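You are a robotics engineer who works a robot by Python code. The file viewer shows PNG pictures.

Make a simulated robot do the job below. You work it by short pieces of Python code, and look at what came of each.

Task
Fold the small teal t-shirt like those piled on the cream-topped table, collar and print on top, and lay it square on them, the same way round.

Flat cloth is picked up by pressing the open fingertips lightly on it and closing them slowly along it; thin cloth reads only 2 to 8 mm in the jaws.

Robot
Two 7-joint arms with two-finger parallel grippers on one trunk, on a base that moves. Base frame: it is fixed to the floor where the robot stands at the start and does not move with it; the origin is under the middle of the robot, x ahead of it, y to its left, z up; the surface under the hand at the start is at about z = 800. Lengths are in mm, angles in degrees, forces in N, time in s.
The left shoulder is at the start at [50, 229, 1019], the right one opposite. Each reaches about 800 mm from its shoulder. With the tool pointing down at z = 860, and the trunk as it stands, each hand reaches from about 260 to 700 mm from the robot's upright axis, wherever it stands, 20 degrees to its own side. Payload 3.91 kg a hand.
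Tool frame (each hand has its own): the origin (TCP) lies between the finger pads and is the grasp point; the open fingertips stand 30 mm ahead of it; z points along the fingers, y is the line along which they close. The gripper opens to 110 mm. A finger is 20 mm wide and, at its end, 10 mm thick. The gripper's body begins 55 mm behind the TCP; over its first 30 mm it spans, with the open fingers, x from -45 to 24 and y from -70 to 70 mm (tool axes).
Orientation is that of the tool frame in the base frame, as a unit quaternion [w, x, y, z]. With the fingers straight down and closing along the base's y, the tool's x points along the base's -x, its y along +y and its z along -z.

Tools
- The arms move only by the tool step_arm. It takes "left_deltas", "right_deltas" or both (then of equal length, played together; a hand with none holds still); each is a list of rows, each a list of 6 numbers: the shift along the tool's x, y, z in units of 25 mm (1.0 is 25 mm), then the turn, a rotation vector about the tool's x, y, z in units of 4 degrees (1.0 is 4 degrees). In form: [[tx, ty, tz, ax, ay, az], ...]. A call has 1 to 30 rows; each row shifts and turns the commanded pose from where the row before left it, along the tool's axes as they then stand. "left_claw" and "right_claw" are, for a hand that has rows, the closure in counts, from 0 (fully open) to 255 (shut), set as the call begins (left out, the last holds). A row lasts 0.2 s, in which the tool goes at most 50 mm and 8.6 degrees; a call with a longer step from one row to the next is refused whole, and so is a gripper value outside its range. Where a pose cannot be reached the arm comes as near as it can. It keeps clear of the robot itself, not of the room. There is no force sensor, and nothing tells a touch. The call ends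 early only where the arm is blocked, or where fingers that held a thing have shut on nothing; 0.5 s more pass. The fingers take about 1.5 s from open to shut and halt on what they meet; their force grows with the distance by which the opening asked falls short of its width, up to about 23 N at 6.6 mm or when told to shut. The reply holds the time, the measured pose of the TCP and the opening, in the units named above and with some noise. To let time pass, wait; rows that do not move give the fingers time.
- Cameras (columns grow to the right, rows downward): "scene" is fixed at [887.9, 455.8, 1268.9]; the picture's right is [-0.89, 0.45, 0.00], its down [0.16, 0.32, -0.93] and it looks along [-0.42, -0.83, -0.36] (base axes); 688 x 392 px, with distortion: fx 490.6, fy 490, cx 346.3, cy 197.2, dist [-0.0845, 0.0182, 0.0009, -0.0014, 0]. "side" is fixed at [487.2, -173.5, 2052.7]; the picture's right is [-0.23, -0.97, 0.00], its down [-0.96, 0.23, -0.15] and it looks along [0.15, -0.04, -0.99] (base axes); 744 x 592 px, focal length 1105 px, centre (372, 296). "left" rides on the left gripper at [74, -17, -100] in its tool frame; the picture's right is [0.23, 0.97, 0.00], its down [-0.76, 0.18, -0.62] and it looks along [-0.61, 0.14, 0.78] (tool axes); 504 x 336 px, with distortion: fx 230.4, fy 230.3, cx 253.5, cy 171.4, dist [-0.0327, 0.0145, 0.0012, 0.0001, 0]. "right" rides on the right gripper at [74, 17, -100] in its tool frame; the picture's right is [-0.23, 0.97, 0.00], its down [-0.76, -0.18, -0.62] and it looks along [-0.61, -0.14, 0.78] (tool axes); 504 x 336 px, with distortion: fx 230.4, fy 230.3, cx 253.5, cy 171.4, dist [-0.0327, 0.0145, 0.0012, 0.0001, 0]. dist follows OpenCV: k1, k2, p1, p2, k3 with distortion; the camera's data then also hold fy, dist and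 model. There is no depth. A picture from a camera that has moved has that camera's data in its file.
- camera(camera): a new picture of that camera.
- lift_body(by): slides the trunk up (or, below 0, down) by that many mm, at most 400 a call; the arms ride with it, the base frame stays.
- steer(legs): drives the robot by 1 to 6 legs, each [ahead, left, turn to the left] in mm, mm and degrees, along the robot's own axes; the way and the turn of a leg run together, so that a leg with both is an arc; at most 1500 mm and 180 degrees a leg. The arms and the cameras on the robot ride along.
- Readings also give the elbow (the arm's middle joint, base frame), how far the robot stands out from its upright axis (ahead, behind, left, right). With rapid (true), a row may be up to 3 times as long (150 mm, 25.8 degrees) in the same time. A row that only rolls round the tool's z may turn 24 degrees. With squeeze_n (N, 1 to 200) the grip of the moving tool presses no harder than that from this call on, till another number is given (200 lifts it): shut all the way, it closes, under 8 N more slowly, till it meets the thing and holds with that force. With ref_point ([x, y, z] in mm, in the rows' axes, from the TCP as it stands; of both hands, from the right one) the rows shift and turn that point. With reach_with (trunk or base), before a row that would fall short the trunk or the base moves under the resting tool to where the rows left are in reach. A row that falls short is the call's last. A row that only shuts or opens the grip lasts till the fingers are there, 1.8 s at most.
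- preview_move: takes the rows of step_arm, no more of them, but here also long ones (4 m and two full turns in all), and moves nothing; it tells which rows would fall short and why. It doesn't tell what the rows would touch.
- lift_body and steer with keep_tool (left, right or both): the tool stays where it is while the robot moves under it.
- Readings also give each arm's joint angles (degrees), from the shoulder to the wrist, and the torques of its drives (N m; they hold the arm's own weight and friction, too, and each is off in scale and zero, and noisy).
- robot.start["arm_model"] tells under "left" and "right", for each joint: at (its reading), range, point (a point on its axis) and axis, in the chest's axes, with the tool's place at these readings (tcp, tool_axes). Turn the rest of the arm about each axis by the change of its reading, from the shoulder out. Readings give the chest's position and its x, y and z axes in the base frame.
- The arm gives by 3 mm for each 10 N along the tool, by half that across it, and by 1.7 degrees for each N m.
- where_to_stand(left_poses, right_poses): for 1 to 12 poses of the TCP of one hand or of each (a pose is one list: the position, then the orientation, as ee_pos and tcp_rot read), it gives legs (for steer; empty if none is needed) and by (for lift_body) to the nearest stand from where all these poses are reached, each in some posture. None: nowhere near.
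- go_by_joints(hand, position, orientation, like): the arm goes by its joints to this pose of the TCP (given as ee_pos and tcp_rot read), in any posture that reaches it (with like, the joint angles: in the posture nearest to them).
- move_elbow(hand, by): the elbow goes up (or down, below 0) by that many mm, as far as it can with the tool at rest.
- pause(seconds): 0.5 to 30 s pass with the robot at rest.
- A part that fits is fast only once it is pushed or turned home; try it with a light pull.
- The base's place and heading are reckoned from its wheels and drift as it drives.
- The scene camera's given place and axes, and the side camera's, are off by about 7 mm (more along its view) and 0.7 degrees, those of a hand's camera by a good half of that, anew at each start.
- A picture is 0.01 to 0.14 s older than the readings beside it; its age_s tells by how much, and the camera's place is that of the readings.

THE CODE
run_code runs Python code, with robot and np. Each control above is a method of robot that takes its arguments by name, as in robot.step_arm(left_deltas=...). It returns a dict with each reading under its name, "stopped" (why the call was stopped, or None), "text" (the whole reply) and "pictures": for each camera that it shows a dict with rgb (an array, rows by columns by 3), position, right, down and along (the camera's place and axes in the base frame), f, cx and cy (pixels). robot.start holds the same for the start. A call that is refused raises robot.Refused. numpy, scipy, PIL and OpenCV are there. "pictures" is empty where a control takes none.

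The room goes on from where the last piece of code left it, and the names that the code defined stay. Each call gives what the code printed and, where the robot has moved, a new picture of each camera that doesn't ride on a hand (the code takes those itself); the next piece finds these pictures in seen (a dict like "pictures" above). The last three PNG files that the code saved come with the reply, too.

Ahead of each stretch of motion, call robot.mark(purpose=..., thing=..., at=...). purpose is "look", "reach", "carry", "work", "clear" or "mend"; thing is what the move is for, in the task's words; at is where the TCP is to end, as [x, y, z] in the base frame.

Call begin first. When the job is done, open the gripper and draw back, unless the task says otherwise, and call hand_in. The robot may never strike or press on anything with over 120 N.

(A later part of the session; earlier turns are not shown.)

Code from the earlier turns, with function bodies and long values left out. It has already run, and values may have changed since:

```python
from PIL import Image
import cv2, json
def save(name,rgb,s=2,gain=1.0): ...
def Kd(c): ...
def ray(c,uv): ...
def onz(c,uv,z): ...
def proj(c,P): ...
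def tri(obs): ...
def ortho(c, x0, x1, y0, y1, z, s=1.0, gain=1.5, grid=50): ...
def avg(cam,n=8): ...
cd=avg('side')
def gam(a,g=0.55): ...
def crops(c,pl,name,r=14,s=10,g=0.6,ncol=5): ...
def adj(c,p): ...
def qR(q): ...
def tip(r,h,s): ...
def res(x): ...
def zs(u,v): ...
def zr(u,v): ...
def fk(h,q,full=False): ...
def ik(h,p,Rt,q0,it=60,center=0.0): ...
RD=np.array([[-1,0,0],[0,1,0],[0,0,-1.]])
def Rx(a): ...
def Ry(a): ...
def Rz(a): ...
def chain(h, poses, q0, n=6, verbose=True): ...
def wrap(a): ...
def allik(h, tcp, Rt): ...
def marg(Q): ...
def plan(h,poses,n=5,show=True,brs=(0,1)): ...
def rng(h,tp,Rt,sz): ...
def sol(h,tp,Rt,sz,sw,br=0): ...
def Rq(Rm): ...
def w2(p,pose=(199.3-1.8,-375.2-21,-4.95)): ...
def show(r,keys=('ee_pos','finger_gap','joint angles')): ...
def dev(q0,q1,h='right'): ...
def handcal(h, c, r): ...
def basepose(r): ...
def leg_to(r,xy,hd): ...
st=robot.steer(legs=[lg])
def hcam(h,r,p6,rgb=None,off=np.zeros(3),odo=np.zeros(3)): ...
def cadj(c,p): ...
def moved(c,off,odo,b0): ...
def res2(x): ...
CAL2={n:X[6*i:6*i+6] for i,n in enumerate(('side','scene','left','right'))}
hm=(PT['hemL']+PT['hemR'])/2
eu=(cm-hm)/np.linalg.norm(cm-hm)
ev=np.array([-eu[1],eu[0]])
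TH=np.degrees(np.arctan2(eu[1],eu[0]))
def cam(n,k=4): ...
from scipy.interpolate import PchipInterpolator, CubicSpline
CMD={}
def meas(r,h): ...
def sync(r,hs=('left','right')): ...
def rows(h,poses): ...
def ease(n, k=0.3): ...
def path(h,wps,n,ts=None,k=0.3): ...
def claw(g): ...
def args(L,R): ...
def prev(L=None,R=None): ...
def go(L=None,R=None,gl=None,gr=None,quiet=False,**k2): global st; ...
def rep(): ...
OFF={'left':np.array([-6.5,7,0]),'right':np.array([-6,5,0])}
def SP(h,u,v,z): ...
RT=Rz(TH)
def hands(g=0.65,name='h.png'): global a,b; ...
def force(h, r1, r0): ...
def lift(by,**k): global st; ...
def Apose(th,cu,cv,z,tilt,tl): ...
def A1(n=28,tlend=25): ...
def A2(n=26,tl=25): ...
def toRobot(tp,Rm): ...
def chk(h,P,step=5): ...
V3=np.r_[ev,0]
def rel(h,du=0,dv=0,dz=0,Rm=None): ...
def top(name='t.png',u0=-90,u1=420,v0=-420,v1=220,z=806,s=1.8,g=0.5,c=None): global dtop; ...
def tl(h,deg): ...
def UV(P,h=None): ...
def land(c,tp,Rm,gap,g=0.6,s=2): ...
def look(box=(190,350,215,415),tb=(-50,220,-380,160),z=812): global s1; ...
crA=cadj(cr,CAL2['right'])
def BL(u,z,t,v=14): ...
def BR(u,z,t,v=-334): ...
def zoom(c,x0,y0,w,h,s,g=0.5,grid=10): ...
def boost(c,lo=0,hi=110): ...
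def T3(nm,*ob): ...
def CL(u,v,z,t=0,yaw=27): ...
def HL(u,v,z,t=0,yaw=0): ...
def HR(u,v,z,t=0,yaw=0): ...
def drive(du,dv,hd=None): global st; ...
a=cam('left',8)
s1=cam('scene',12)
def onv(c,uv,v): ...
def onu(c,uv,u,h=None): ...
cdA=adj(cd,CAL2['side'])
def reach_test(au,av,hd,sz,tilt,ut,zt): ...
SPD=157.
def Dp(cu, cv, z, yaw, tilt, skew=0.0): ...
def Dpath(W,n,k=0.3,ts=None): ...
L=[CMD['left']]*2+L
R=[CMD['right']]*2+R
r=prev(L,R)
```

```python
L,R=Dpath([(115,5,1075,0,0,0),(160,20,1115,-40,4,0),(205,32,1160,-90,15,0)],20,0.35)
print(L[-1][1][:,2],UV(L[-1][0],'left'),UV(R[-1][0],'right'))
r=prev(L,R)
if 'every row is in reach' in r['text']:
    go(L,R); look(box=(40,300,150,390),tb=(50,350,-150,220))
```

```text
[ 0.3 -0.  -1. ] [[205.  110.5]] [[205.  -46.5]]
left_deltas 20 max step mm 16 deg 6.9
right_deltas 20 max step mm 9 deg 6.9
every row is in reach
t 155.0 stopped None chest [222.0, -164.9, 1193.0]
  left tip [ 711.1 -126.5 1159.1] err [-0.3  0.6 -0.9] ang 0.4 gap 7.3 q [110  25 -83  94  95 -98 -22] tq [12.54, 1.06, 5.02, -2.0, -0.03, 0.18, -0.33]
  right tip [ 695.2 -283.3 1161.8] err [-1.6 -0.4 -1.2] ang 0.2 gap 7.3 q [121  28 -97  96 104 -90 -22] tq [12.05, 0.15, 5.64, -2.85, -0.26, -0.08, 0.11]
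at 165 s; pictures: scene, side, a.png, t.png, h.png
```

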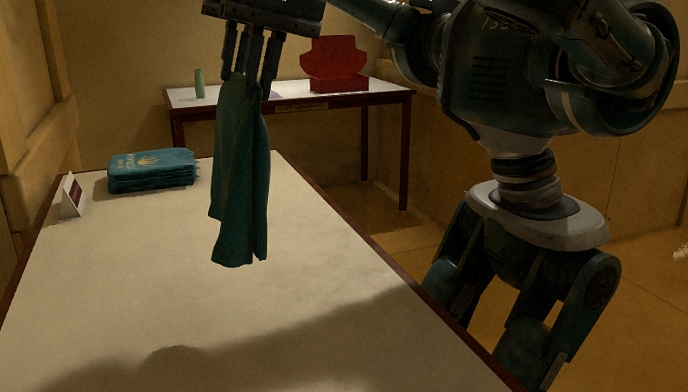

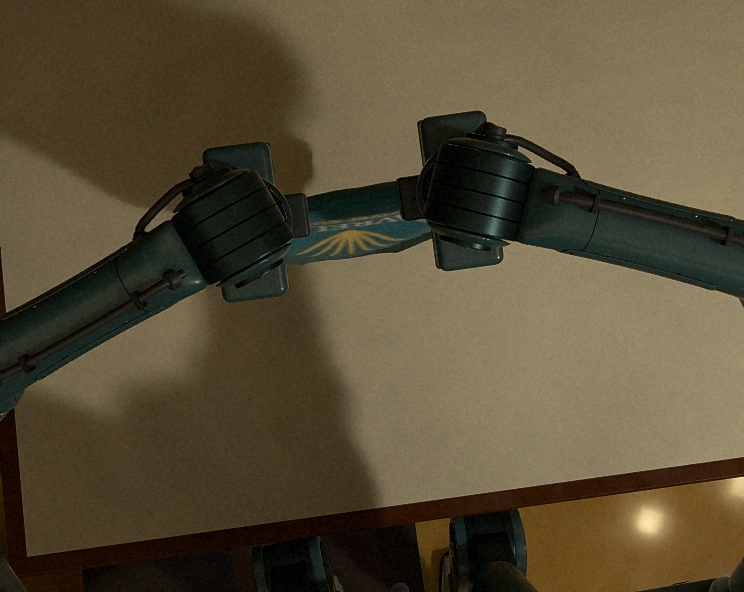

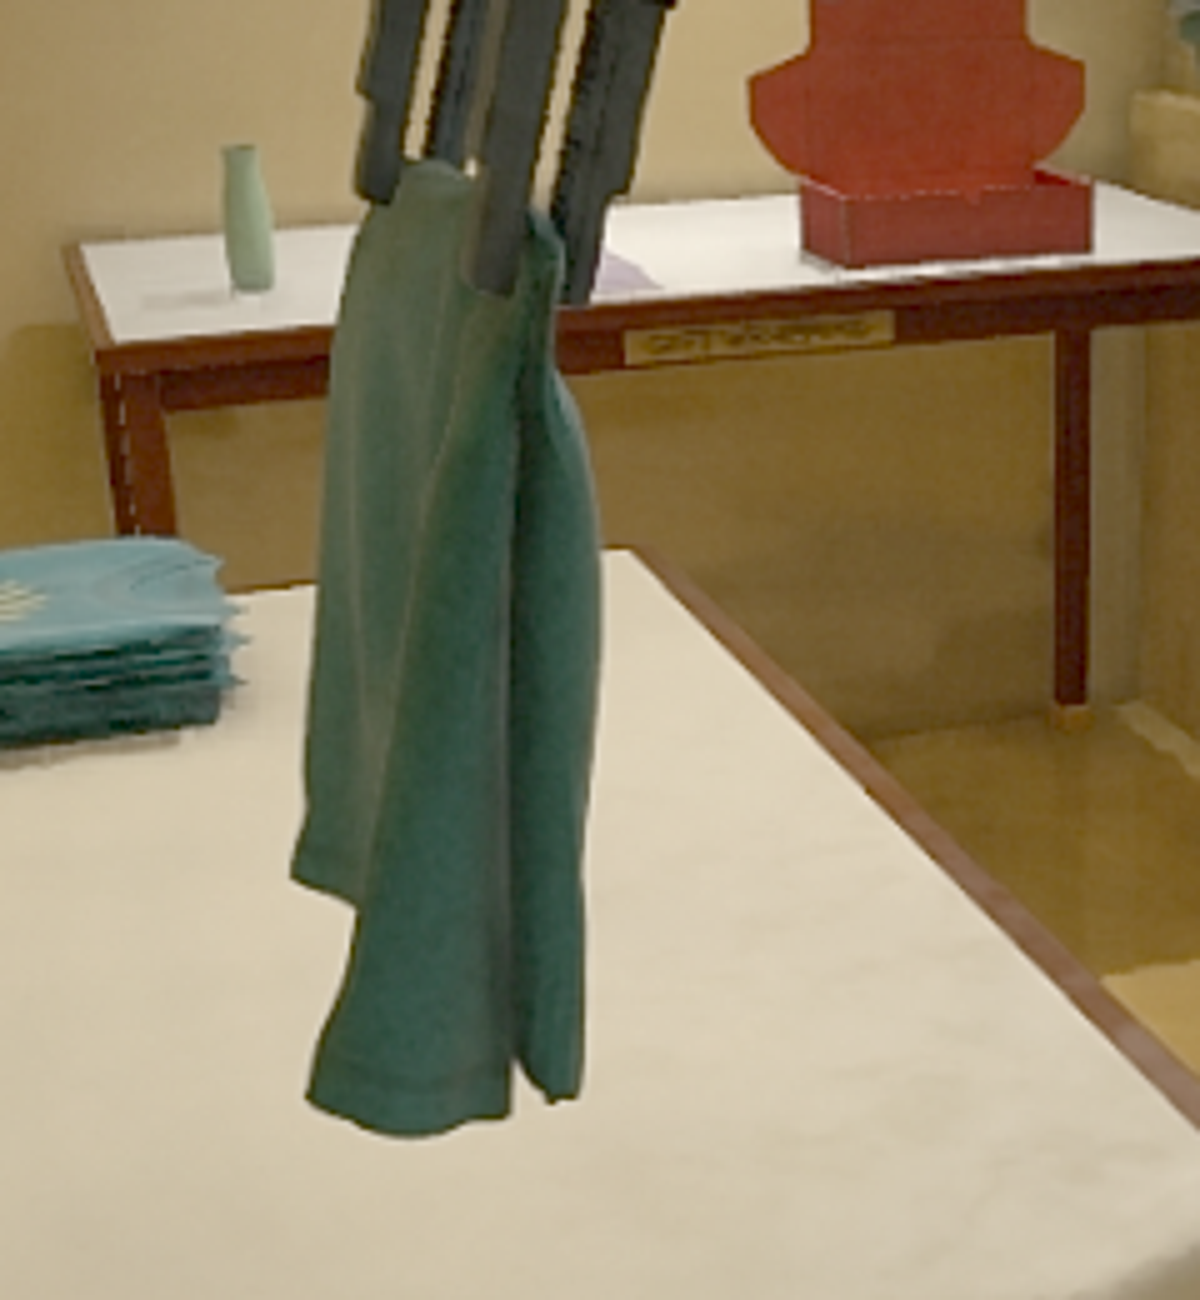

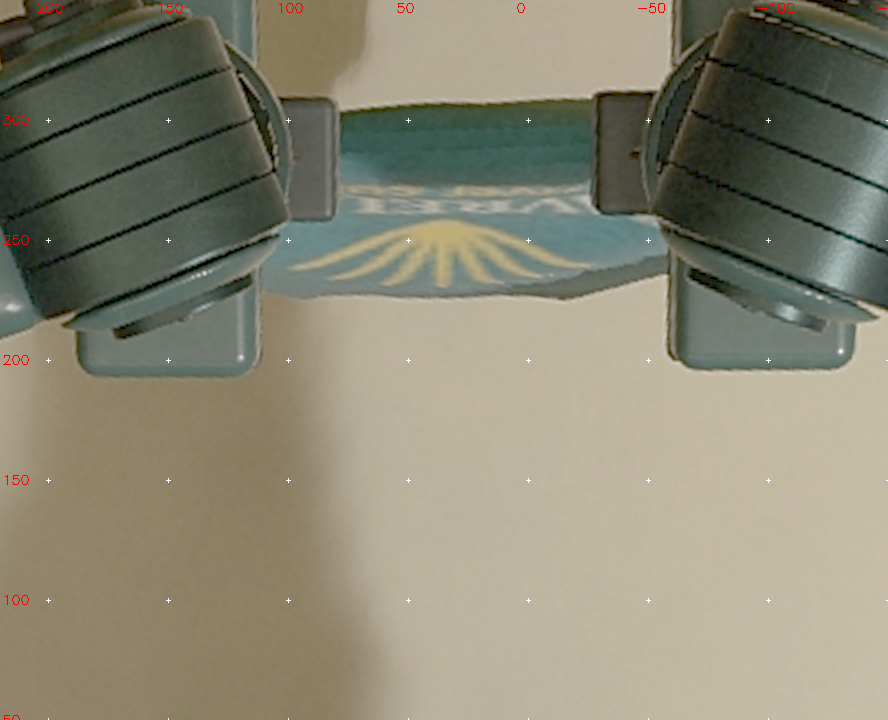

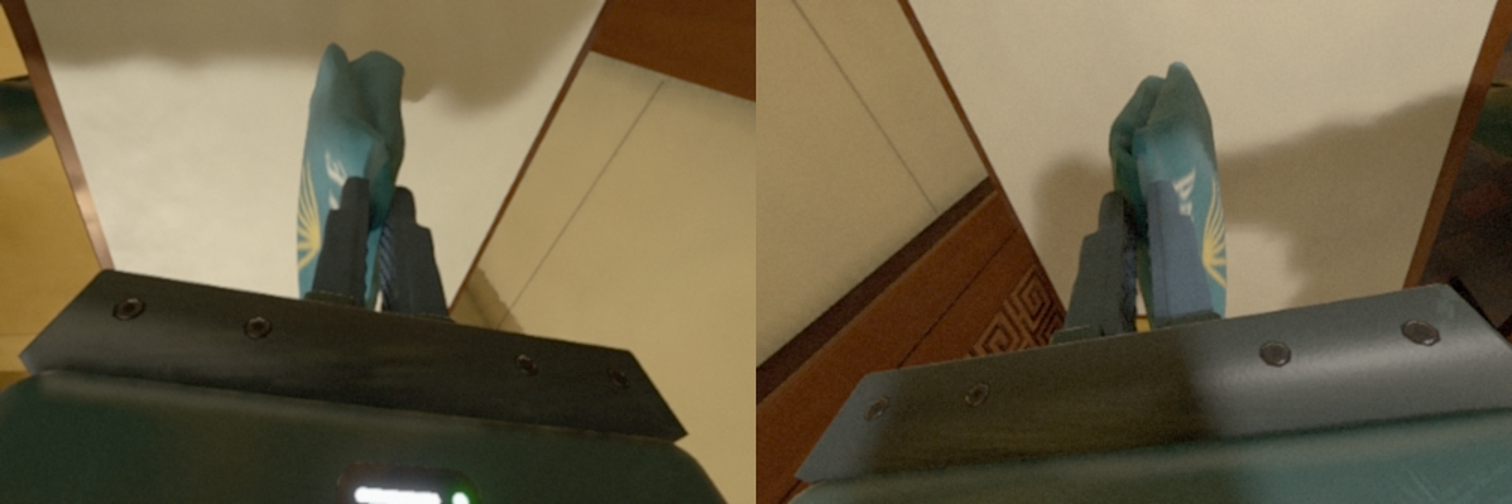

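```python
print('shoulder',onv(s1,[(261,260)],131).round(),'hem',onv(s1,[(232,267),(251,262)],131).round(),onv(s1,[(211.5,259.5)],95).round(),'far hem',onv(s1,[(208,215)],-66).round())
print('apex',onv(s1,[(258,82)],131).round(),'tip',onv(s1,[(248,99)],120).round())
print(tri([(s1,(261,260)),(aT:=dict(a,position=a['position']-OFF['left']),(222,29))]))
b0=UV(basepose(st)[:2])[0]; print(b0)
drive(-312-b0[0]-6,-725-b0[1],hd=TH+0.3)
hands(); s1=cam('scene',8); save('a.png',gam(s1['rgb'][40:260,40:340],0.55),4)
```

```text
shoulder [[214. 131. 950.]] hem [[252. 131. 947.]
 [227. 131. 949.]] [[274.  95. 944.]] far hem [[258. -66. 941.]]
apex [[ 201.  131. 1181.]] tip [[ 212.  120. 1160.]]
(array([ 727.3, -103.1,  952.5]), [0.2, 0.2])
[-283.5   31.5]
leg [-45.12756547257955, -755.9711841591927, -1.0152704136394988]
base [ 129.3 -854.6   -5.6] uv [[-317.1 -663.6]]
t 178.3 stopped stopped in leg 1: the robot was blocked (the scanner: something stands in the base's way); the commanded pose is now the measured one chest [129.3, -854.6, 1193.2]
  left tip [ 619.2 -832.9 1159.2] err [-0.6  1.  -0.8] ang 0.4 gap 7.3 q [110  25 -83  94  95 -98 -22] tq [13.22, 1.49, 4.62, -1.88, -0.06, 0.09, -0.28]
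  right tip [ 597.6 -989.4 1161.6] err [-2.  -0.3 -1.4] ang 0.1 gap 7.3 q [121  28 -97  96 104 -90 -22] tq [12.63, 0.43, 5.68, -2.61, -0.38, 0.01, 0.12]
at 184 s; pictures: scene, side, h.png, a.png
```

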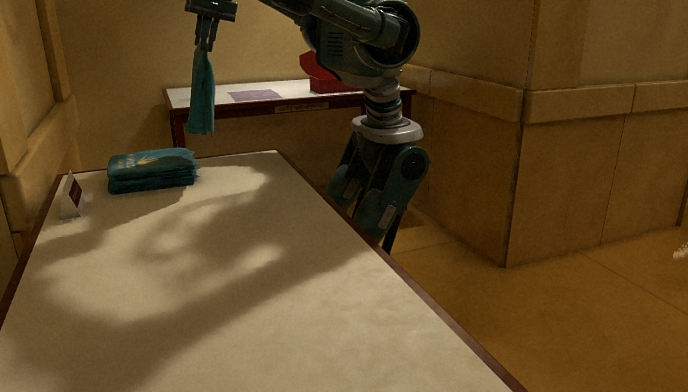

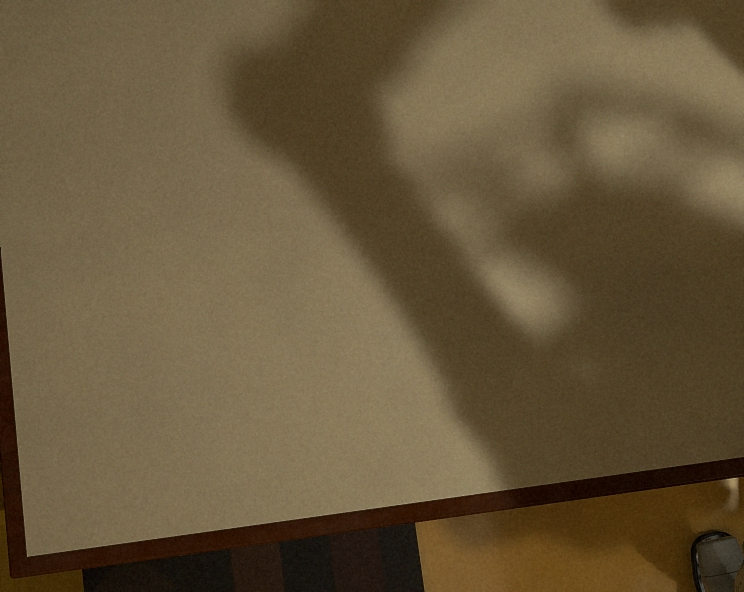

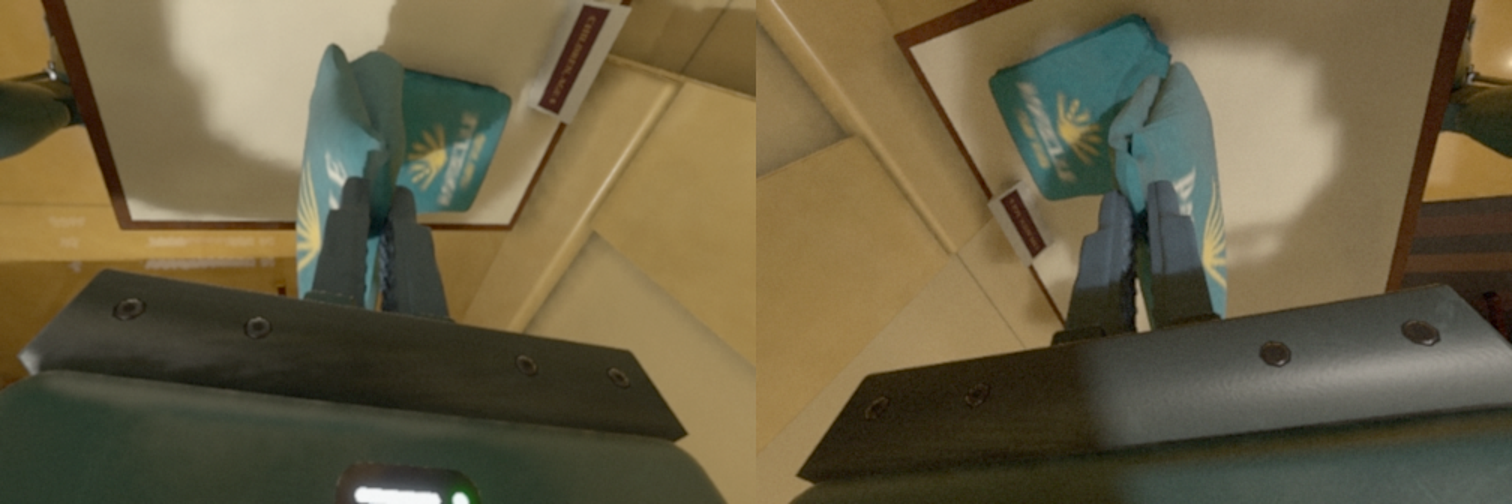

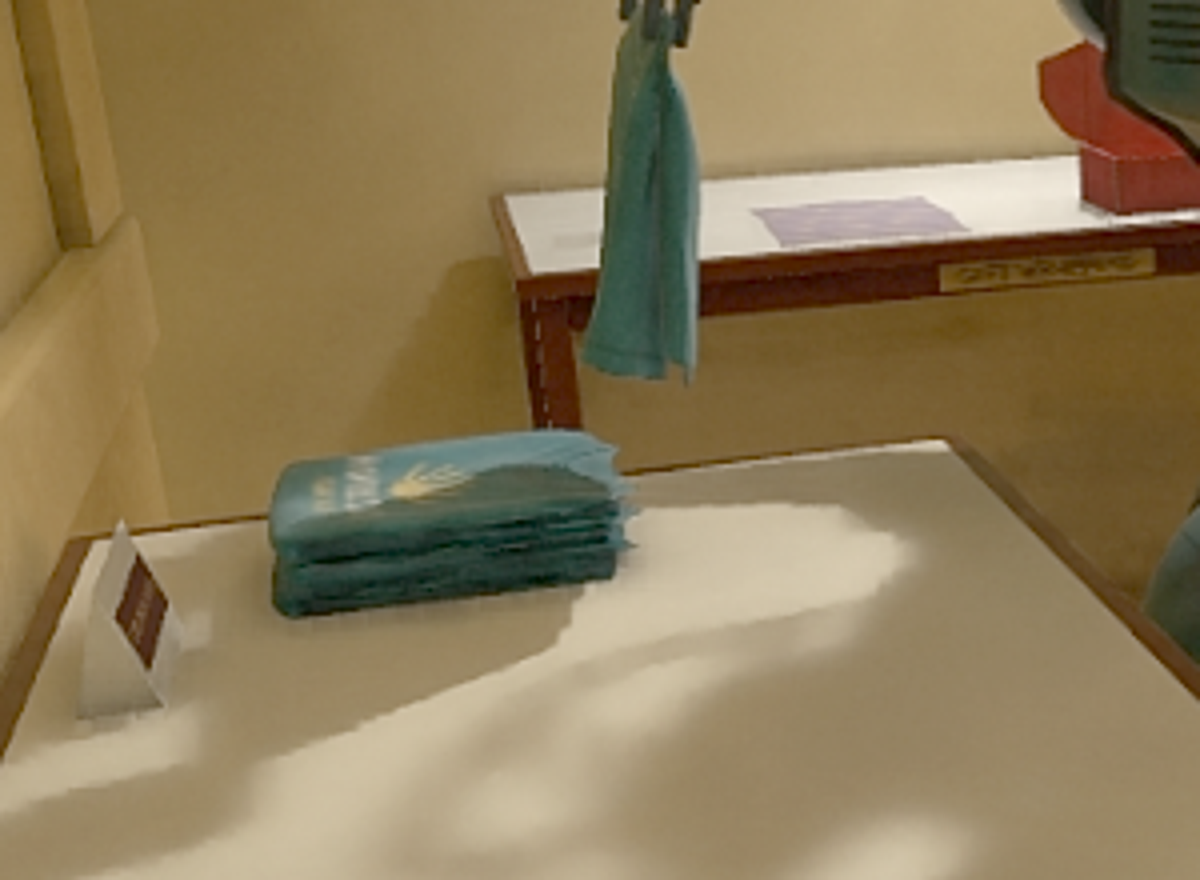

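```python
sync(st)
a=cam('left',10); b=cam('right',10)
def orth2(c,h,u0,u1,v0,v1,z,s=2.2,g=0.6):
    us=np.arange(u1,u0,-1/s); vs=np.arange(v1,v0,-1/s); U,V=np.meshgrid(us,vs,indexing='ij')
    P=np.c_[hm+np.outer(U.ravel(),eu)+np.outer(V.ravel(),ev),np.full(U.size,z)]+(OFF[h] if h else 0)
    uv=proj(c,P).astype(np.float32).reshape(U.shape+(2,))
    im=gam(cv2.remap(c['rgb'],uv[...,0],uv[...,1],cv2.INTER_CUBIC),g)
    for u in range(int(np.ceil(u0/50)*50),int(u1),50):
        cv2.putText(im,str(u),(2,int((u1-u)*s)+4),0,0.45,(255,0,0),1)
        for v in range(int(np.ceil(v0/50)*50),int(v1),50): cv2.drawMarker(im,(int((v1-v)*s),int((u1-u)*s)),(255,255,255),cv2.MARKER_CROSS,5,1)
    for v in range(int(np.ceil(v0/50)*50),int(v1),50): cv2.putText(im,str(v),(int((v1-v)*s)-12,12),0,0.45,(255,0,0),1)
    return im
Image.fromarray(np.hstack([orth2(a,'left',170,510,-890,-580,852),orth2(b,'right',170,510,-890,-580,852)])).save('a.png')
Image.fromarray(np.hstack([zoom(a,255,30,100,125,6,0.6),zoom(b,145,5,135,125,6,0.6)])).save('b.png')
print('table right near corner',UV(onz(a,[(87,146.5)],799),'left'),'(-58,-873); far',UV(onz(a,[(339,148)],799),'left'),UV(onz(b,[(102,31)],799),'right'))
crops(a,{'nearR':(87,146.5),'farR':(339,148)},'c.png',ncol=2)
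```

```text
table right near corner [[ -58.4 -863.7]] (-58,-873); far [[ 602.4 -861.2]] [[ 599.2 -858.6]]
at 187 s; pictures: a.png, b.png, c.png
```

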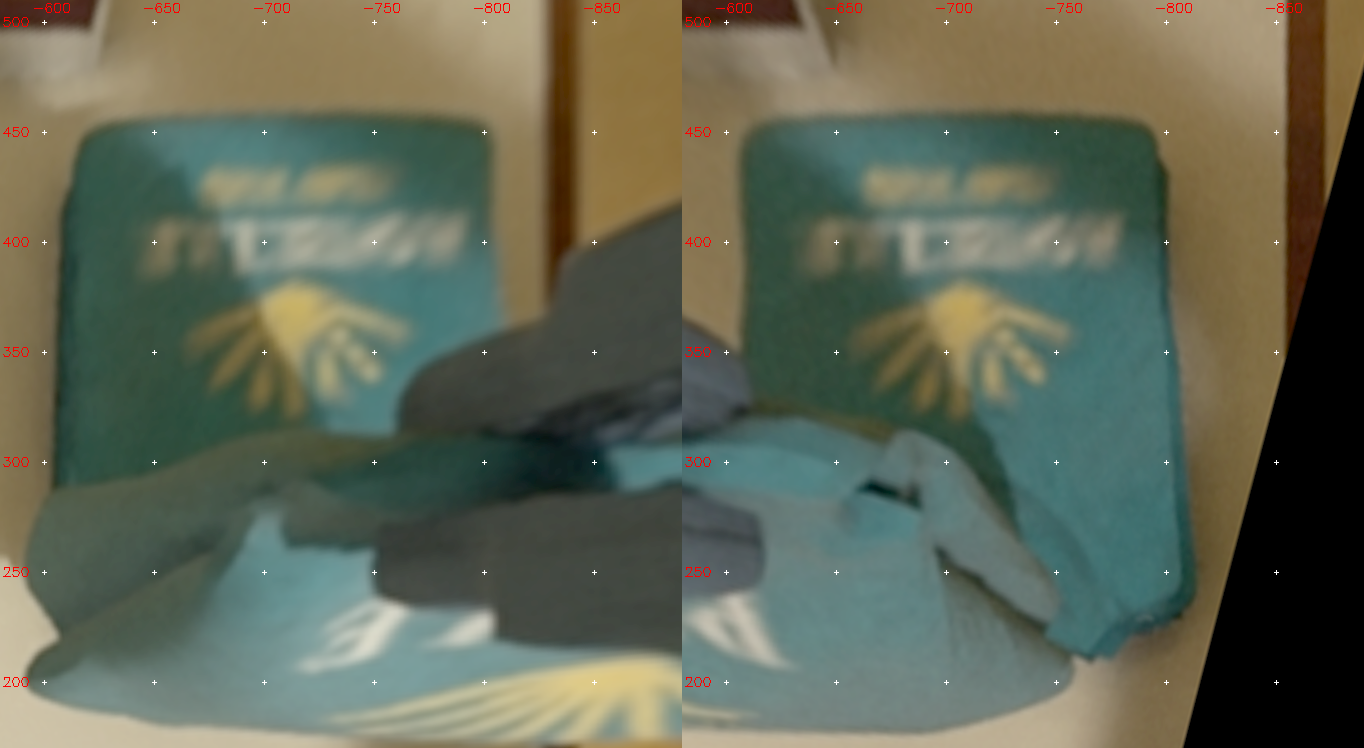

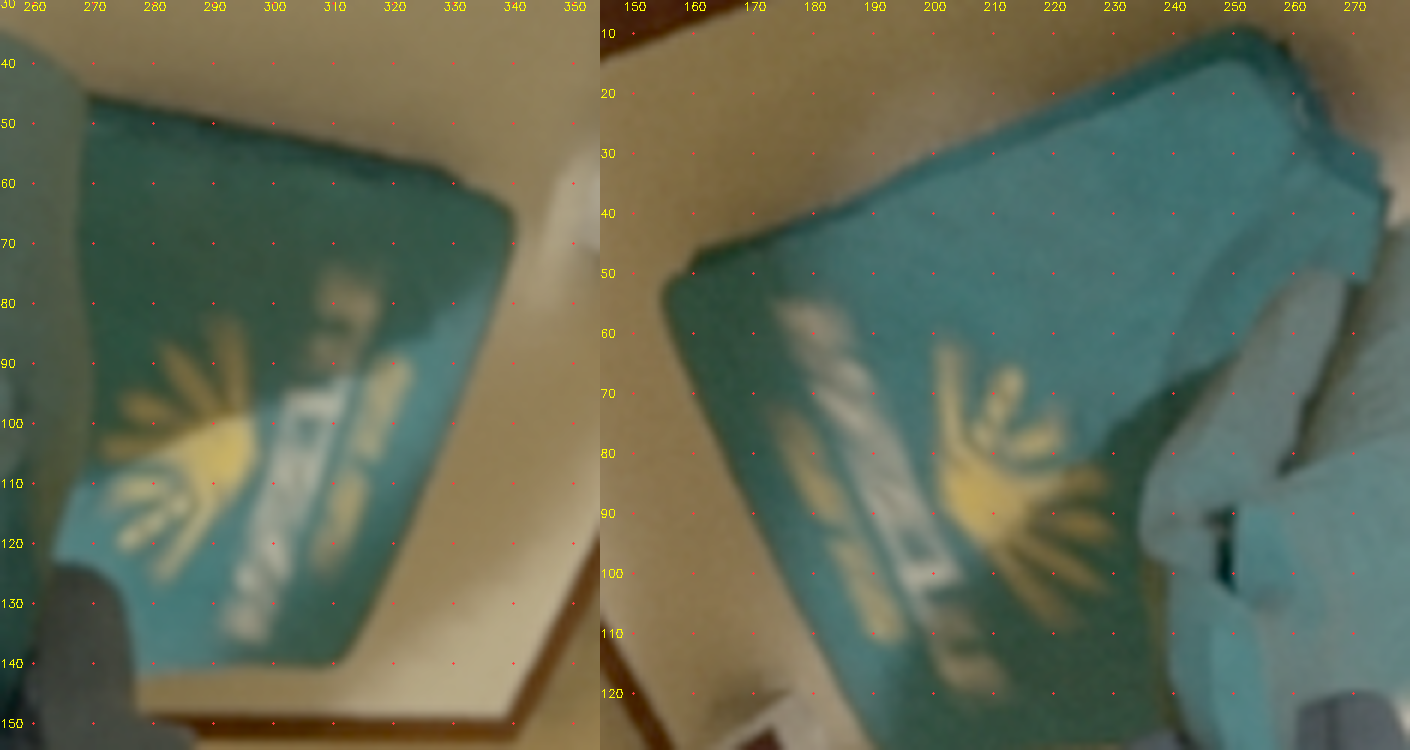

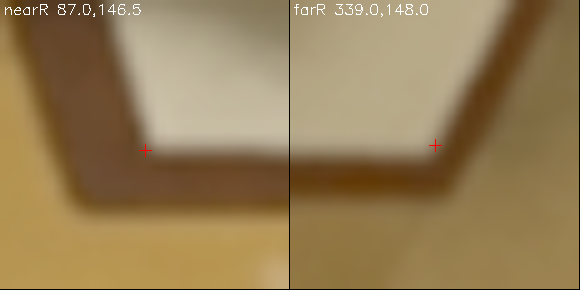

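```python
cur=[UV(CMD[h][0],h)[0] for h in ('left','right')]; print(cur,[CMD[h][0][2] for h in CMD])
OFF['left']=OFF['left']-1.0*V3; OFF['right']=OFF['right']+1.0*V3
PV=-710
SPD=float(np.linalg.norm(UV(CMD['left'][0],'left')-UV(CMD['right'][0],'right'))); print('span',SPD)
l,r_=Dp(135,PV,1159,-90,15)
L=path('left',[l],9,k=0.45); R=path('right',[r_],9,k=0.45)
W=[(135,PV,1045,-90,15,0),(215,PV,1038,-90,20,0),(290,PV,1005,-90,28,0),(365,PV,946,-90,36,0),(424,PV,885,-90,42,0)]
L2,R2=Dpath(W,24,0.25)
for h,P in (('left',L2),('right',R2)):
    i=0 if h=='left' else 1
    plan(h,[(str(k),*toRobot(*P[k]),1079) for k in (0,8,14,19,23)]+[('brush',*toRobot(*Dp(468,PV,888,-90,52)[i]),1079)],n=2,brs=(0,))
r=prev(L,R)
if 'every row is in reach' in r['text']:
    go(L,R); lift(-114); hands(); s1=cam('scene',4); save('a.png',gam(s1['rgb'][40:260,40:340],0.55),4)
```

```text
[array([ 173.3, -600.6]), array([ 166.5, -758.9])] [1159.2227627065795, 1161.6311863877552]
span 160.44835498940904
left branch 0 cost 0.6 min margin 22
    0       [ 134   19 -110   98  116  -78  -18] sw 124.0 (80.0, 168.0) d 431 elb [ 271  312 1281]
    8       [ 116   16 -100   81   94  -82  -25] sw 108.0 (60.0, 160.0) d 489 elb [ 323  298 1210]
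    14      [ 93  13 -81  70  61 -82 -32] sw 84.0 (0.0, 152.0) d 523 elb [ 356  278 1099]
    19      [ 78   5 -66  55  38 -73 -43] sw 64.0 (-4.0, 148.0) d 559 elb [ 355  238 1022]
    23      [ 78   3 -70  49  39 -66 -42] sw 68.0 (-8.0, 148.0) d 572 elb [ 356  228 1023]
    brush   [ 79  -1 -75  37  34 -52 -39] sw 72.0 (-12.0, 144.0) d 591 elb [ 355  204 1027]
right branch 0 cost 0.5 min margin 29
    0       [ 134   33 -111  105  113  -81  -25] sw 116.0 (76.0, 152.0) d 403 elb [ 247 -383 1263]
    8       [ 117   29 -100   89   94  -82  -32] sw 104.0 (60.0, 148.0) d 465 elb [ 301 -363 1203]
    14      [ 91  24 -77  77  62 -82 -39] sw 80.0 (-12.0, 144.0) d 501 elb [ 340 -339 1087]
    19      [ 69  12 -48  64  30 -78 -55] sw 48.0 (-20.0, 144.0) d 538 elb [ 341 -278  981]
    23      [ 67   9 -45  58  25 -72 -58] sw 44.0 (-20.0, 144.0) d 552 elb [ 339 -263  971]
    brush   [ 68   6 -46  49  19 -57 -57] sw 44.0 (-24.0, 144.0) d 571 elb [ 342 -248  974]
left_deltas 9 max step mm 9 deg 0.4
right_deltas 9 max step mm 8 deg 0.4
every row is in reach
t 189.0 stopped None chest [129.2, -854.7, 1193.2]
  left tip [ 578.3 -860.  1158.6] err [-0.2 -0.3 -0.4] ang 0.4 gap 7.3 q [ 111   21  -82   98   97 -100  -11] tq [12.59, 1.71, 4.93, -2.18, -0.09, 0.1, -0.3]
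  right tip [  563.4 -1017.3  1162. ] err [-0.3 -0.3 -0. ] ang 0.3 gap 7.3 q [122  36 -95 106 105 -91 -21] tq [11.84, -0.13, 5.69, -2.57, -0.34, -0.02, 0.1]
t 191.2 stopped None chest [129.3, -854.9, 1079.4]
  left tip [ 578.4 -860.2 1045.6] err [-0.1 -0.5  0.4] ang 0.4 gap 7.3 q [111  21 -82  98  97 -99 -12] tq [12.03, 2.59, 4.43, -1.92, -0.2, 0.2, -0.26]
  right tip [  563.9 -1016.9  1049.3] err [0.2 0.1 1.1] ang 0.3 gap 7.3 q [123  36 -96 106 105 -91 -21] tq [11.16, 0.13, 5.32, -2.71, -0.46, 0.13, 0.14]
at 192 s; pictures: scene, side, h.png, a.png
```

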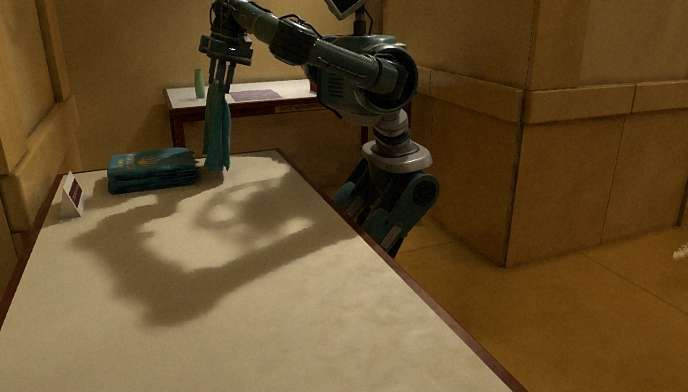

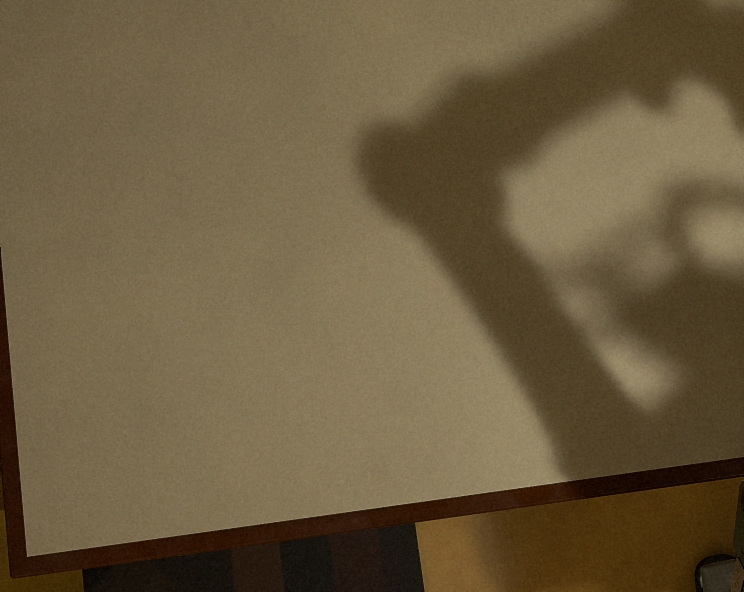

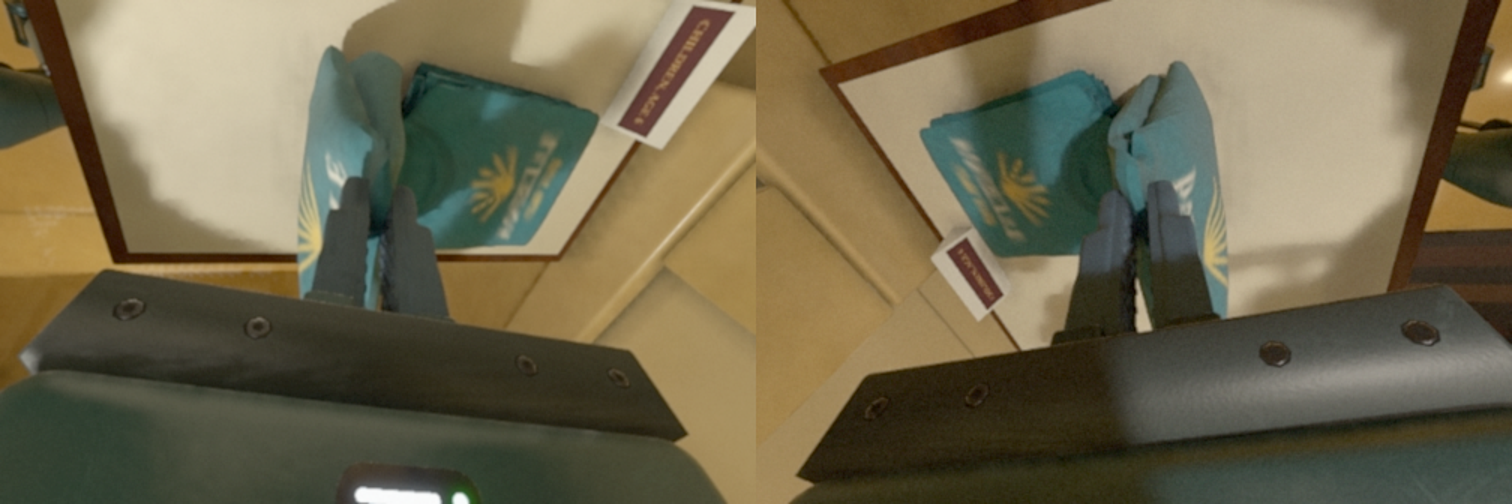

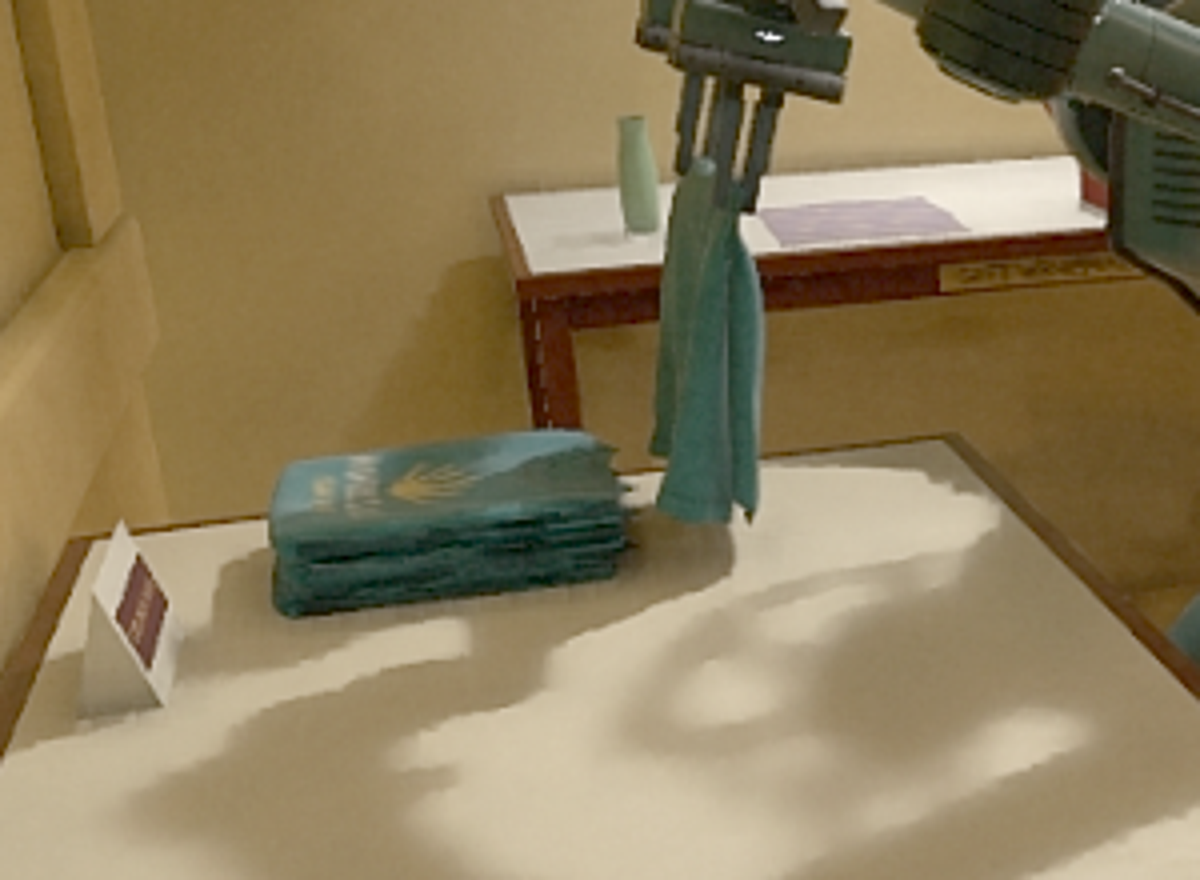

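```python
aP=cam('left',6); bP=cam('right',6)
Image.fromarray(np.hstack([orth2(aP,'left',170,560,-890,-580,855,2.0),orth2(bP,'right',170,560,-890,-580,855,2.0)])).save('a.png')
aT=dict(aP,position=aP['position']-OFF['left']); bT=dict(bP,position=bP['position']-OFF['right'])
T3('sign near right foot',(aT,(401,82)),(bT,(145,153)))
T3('sign top right',(aT,(441,99)),(bT,(117,173)))
T3('sun',(aT,(343,122)),(bT,(166,129)))
```

```text
sign near right foot [ 510.3 -631.3] 812.5 [1.8, 1.8]
sign top right [ 535.5 -631. ] 884.4 [0.8, 0.8]
sun [ 380.2 -706.7] 854.0 [0.3, 0.3]
at 192 s; pictures: a.png
```

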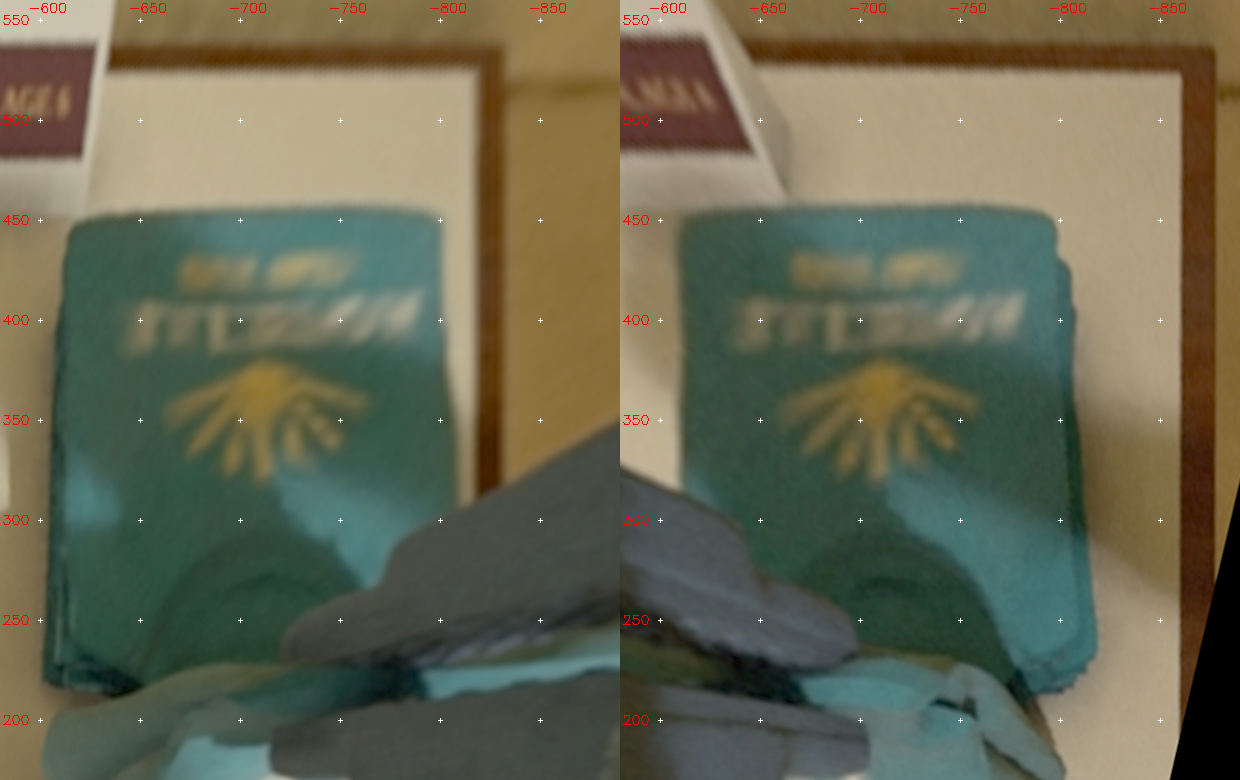

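```python
PV=-709
W=[(135,-710,1045,-90,15,0),(215,PV,1038,-90,20,0),(290,PV,1005,-90,28,0),(365,PV,946,-90,36,0),(420,PV,887,-90,42,0)]
L2,R2=Dpath(W,25,0.25)
r=prev(L2,R2)
def plook():
    global s1
    hands(); s1=cam('scene',6); save('a.png',gam(s1['rgb'][100:215,70:240],0.55),7)
    Image.fromarray(np.hstack([orth2(a,'left',170,520,-870,-560,872,2.0),orth2(b,'right',170,520,-870,-560,872,2.0)])).save('t.png')
if 'every row is in reach' in r['text']:
    go(L2,R2); plook()
```

```text
left_deltas 25 max step mm 17 deg 1.8
right_deltas 25 max step mm 17 deg 1.8
every row is in reach
t 197.8 stopped None chest [129.0, -854.8, 1079.5]
  left tip [ 861.9 -883.4  887.1] err [-0.6 -0.4  0.1] ang 0.3 gap 7.3 q [ 90   5 -98  51  61 -58 -32] tq [16.34, 0.95, 3.15, -0.75, -0.23, 0.46, -0.27]
  right tip [  847.4 -1040.4   890.7] err [-0.3 -0.1  0.7] ang 0.1 gap 7.0 q [  96   16 -107   60   68  -51  -34] tq [16.15, 1.07, 4.72, -1.74, -0.57, 0.15, 0.02]
at 203 s; pictures: scene, side, h.png, a.png, t.png
```

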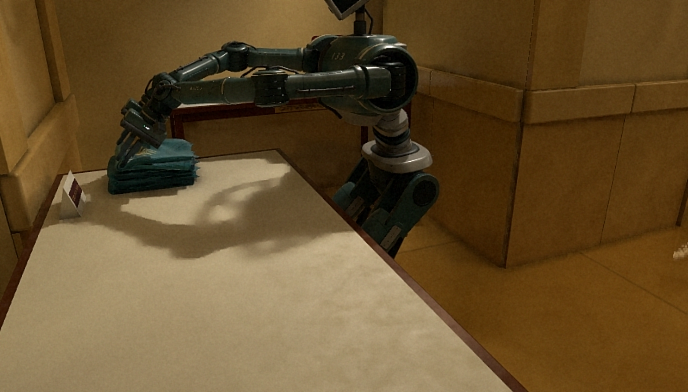

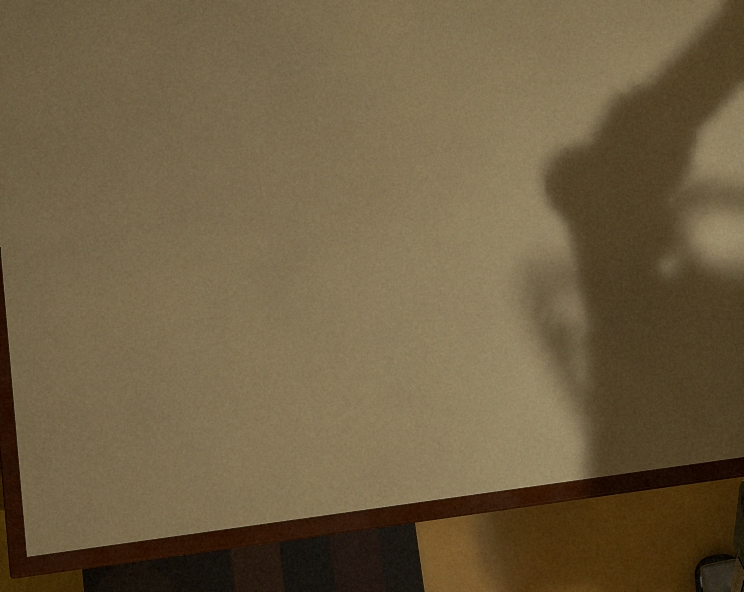

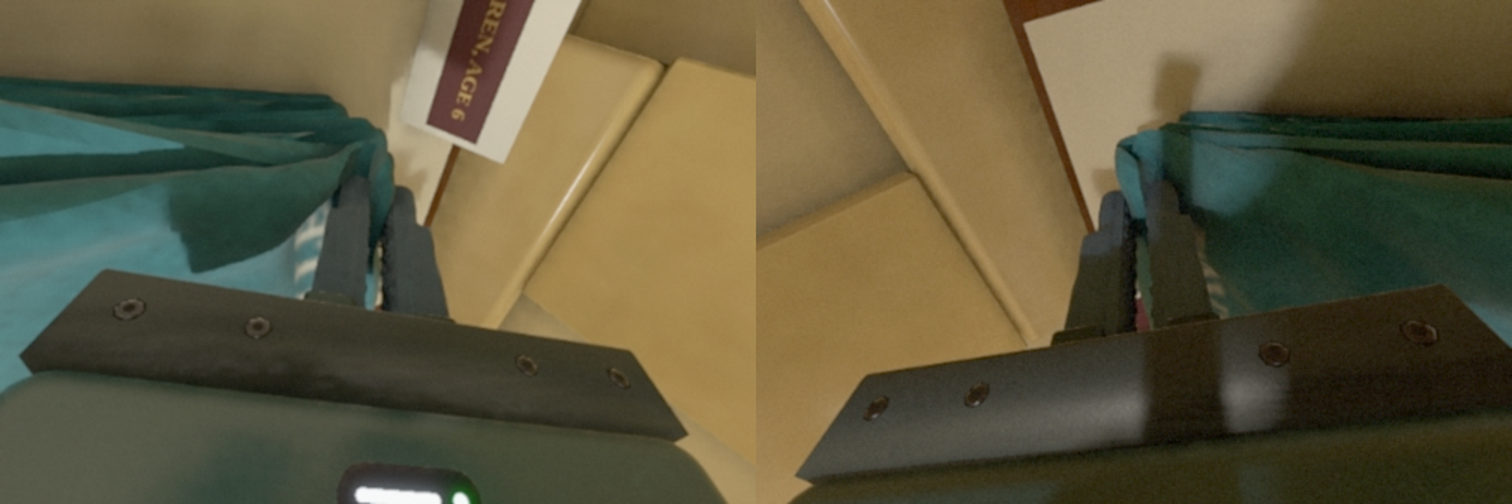

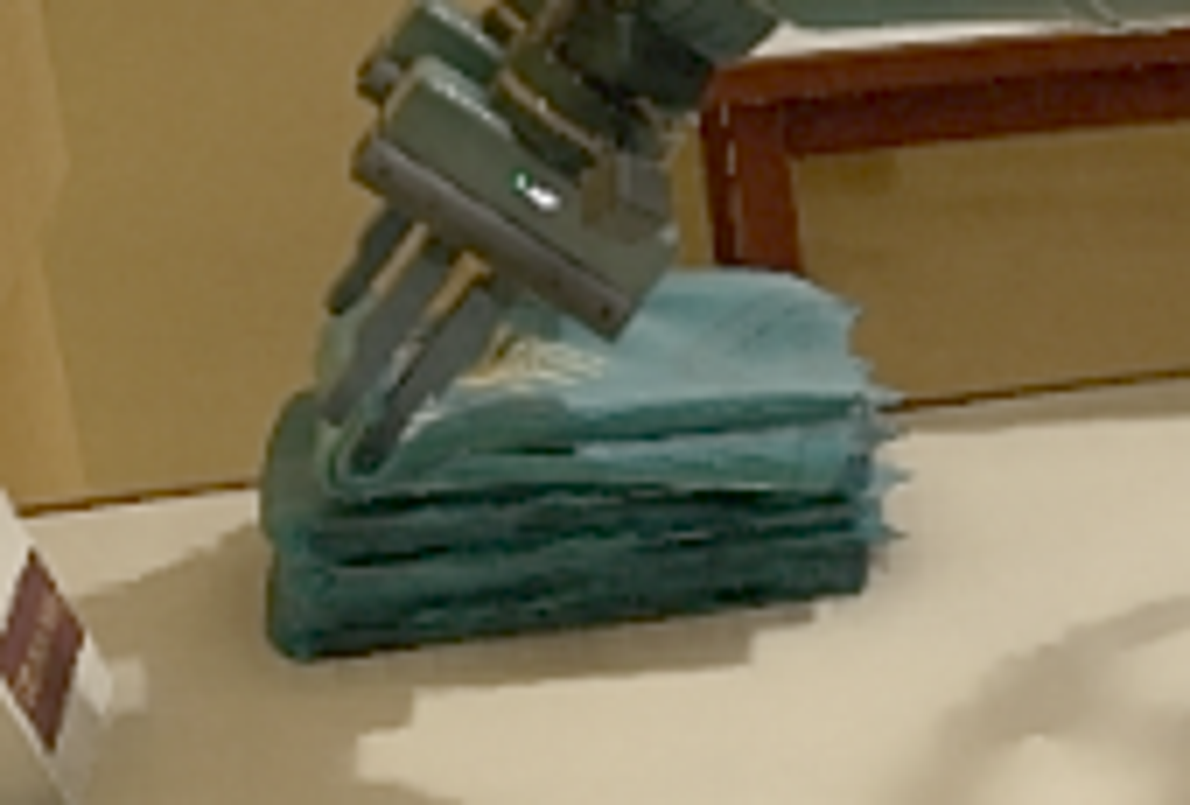

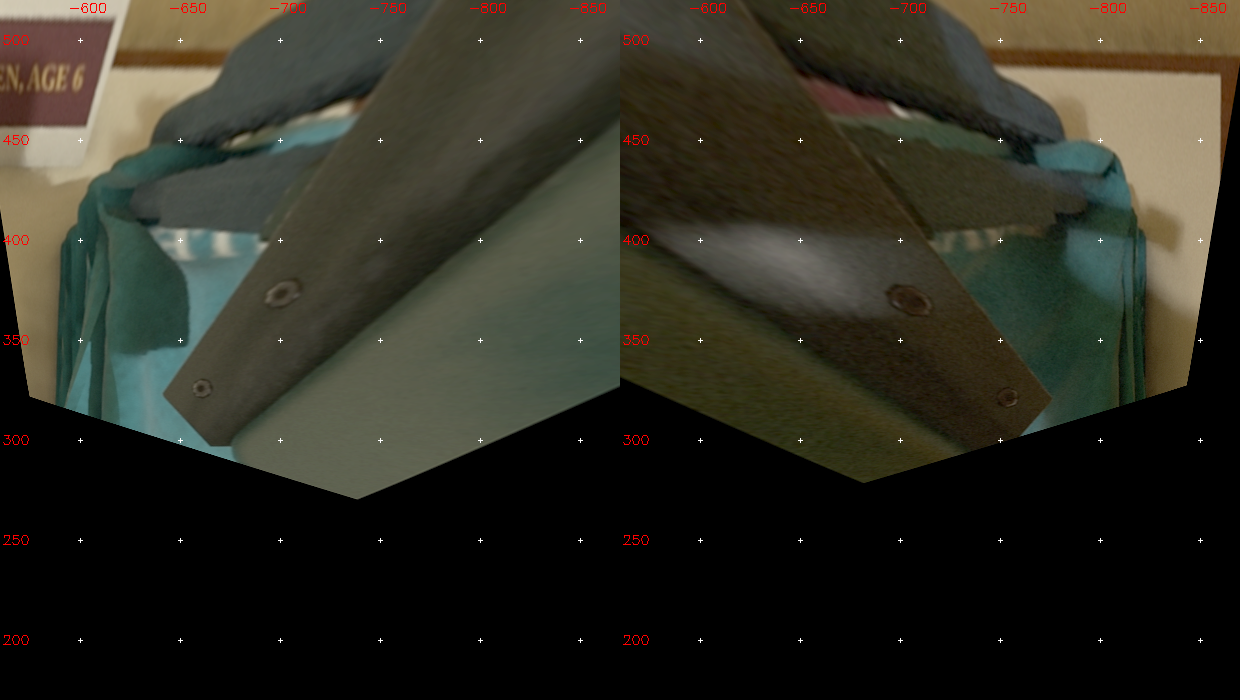

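```python
robot.mark(purpose='clear',thing='folded teal t-shirt on the pile',at=[float(v) for v in SP('left',440,-630,930)])
L,R=Dpath([(420,PV,887,-90,42,0),(432,PV,900,-90,43,0)],4,0.3)
r=prev(L,R)
if 'every row is in reach' in r['text']:
    go(L,R,42,42); plook()
```

```text
left_deltas 4 max step mm 6 deg 0.3
right_deltas 4 max step mm 6 deg 0.3
every row is in reach
t 205.1 stopped None chest [129.3, -854.9, 1079.5]
  left tip [ 873.8 -884.8  899.5] err [-0.7 -0.8 -0.5] ang 0.2 gap 42.1 q [ 91   4 -97  46  61 -57 -35] tq [17.27, 1.18, 3.15, -0.47, -0.35, 0.53, -0.23]
  right tip [  860.  -1041.3   903.4] err [0.3 0.  0.4] ang 0.1 gap 42.1 q [  96   15 -106   56   70  -50  -37] tq [17.05, 0.57, 4.68, -1.19, -0.58, 0.42, 0.07]
at 205 s; pictures: scene, side, h.png, a.png, t.png
```

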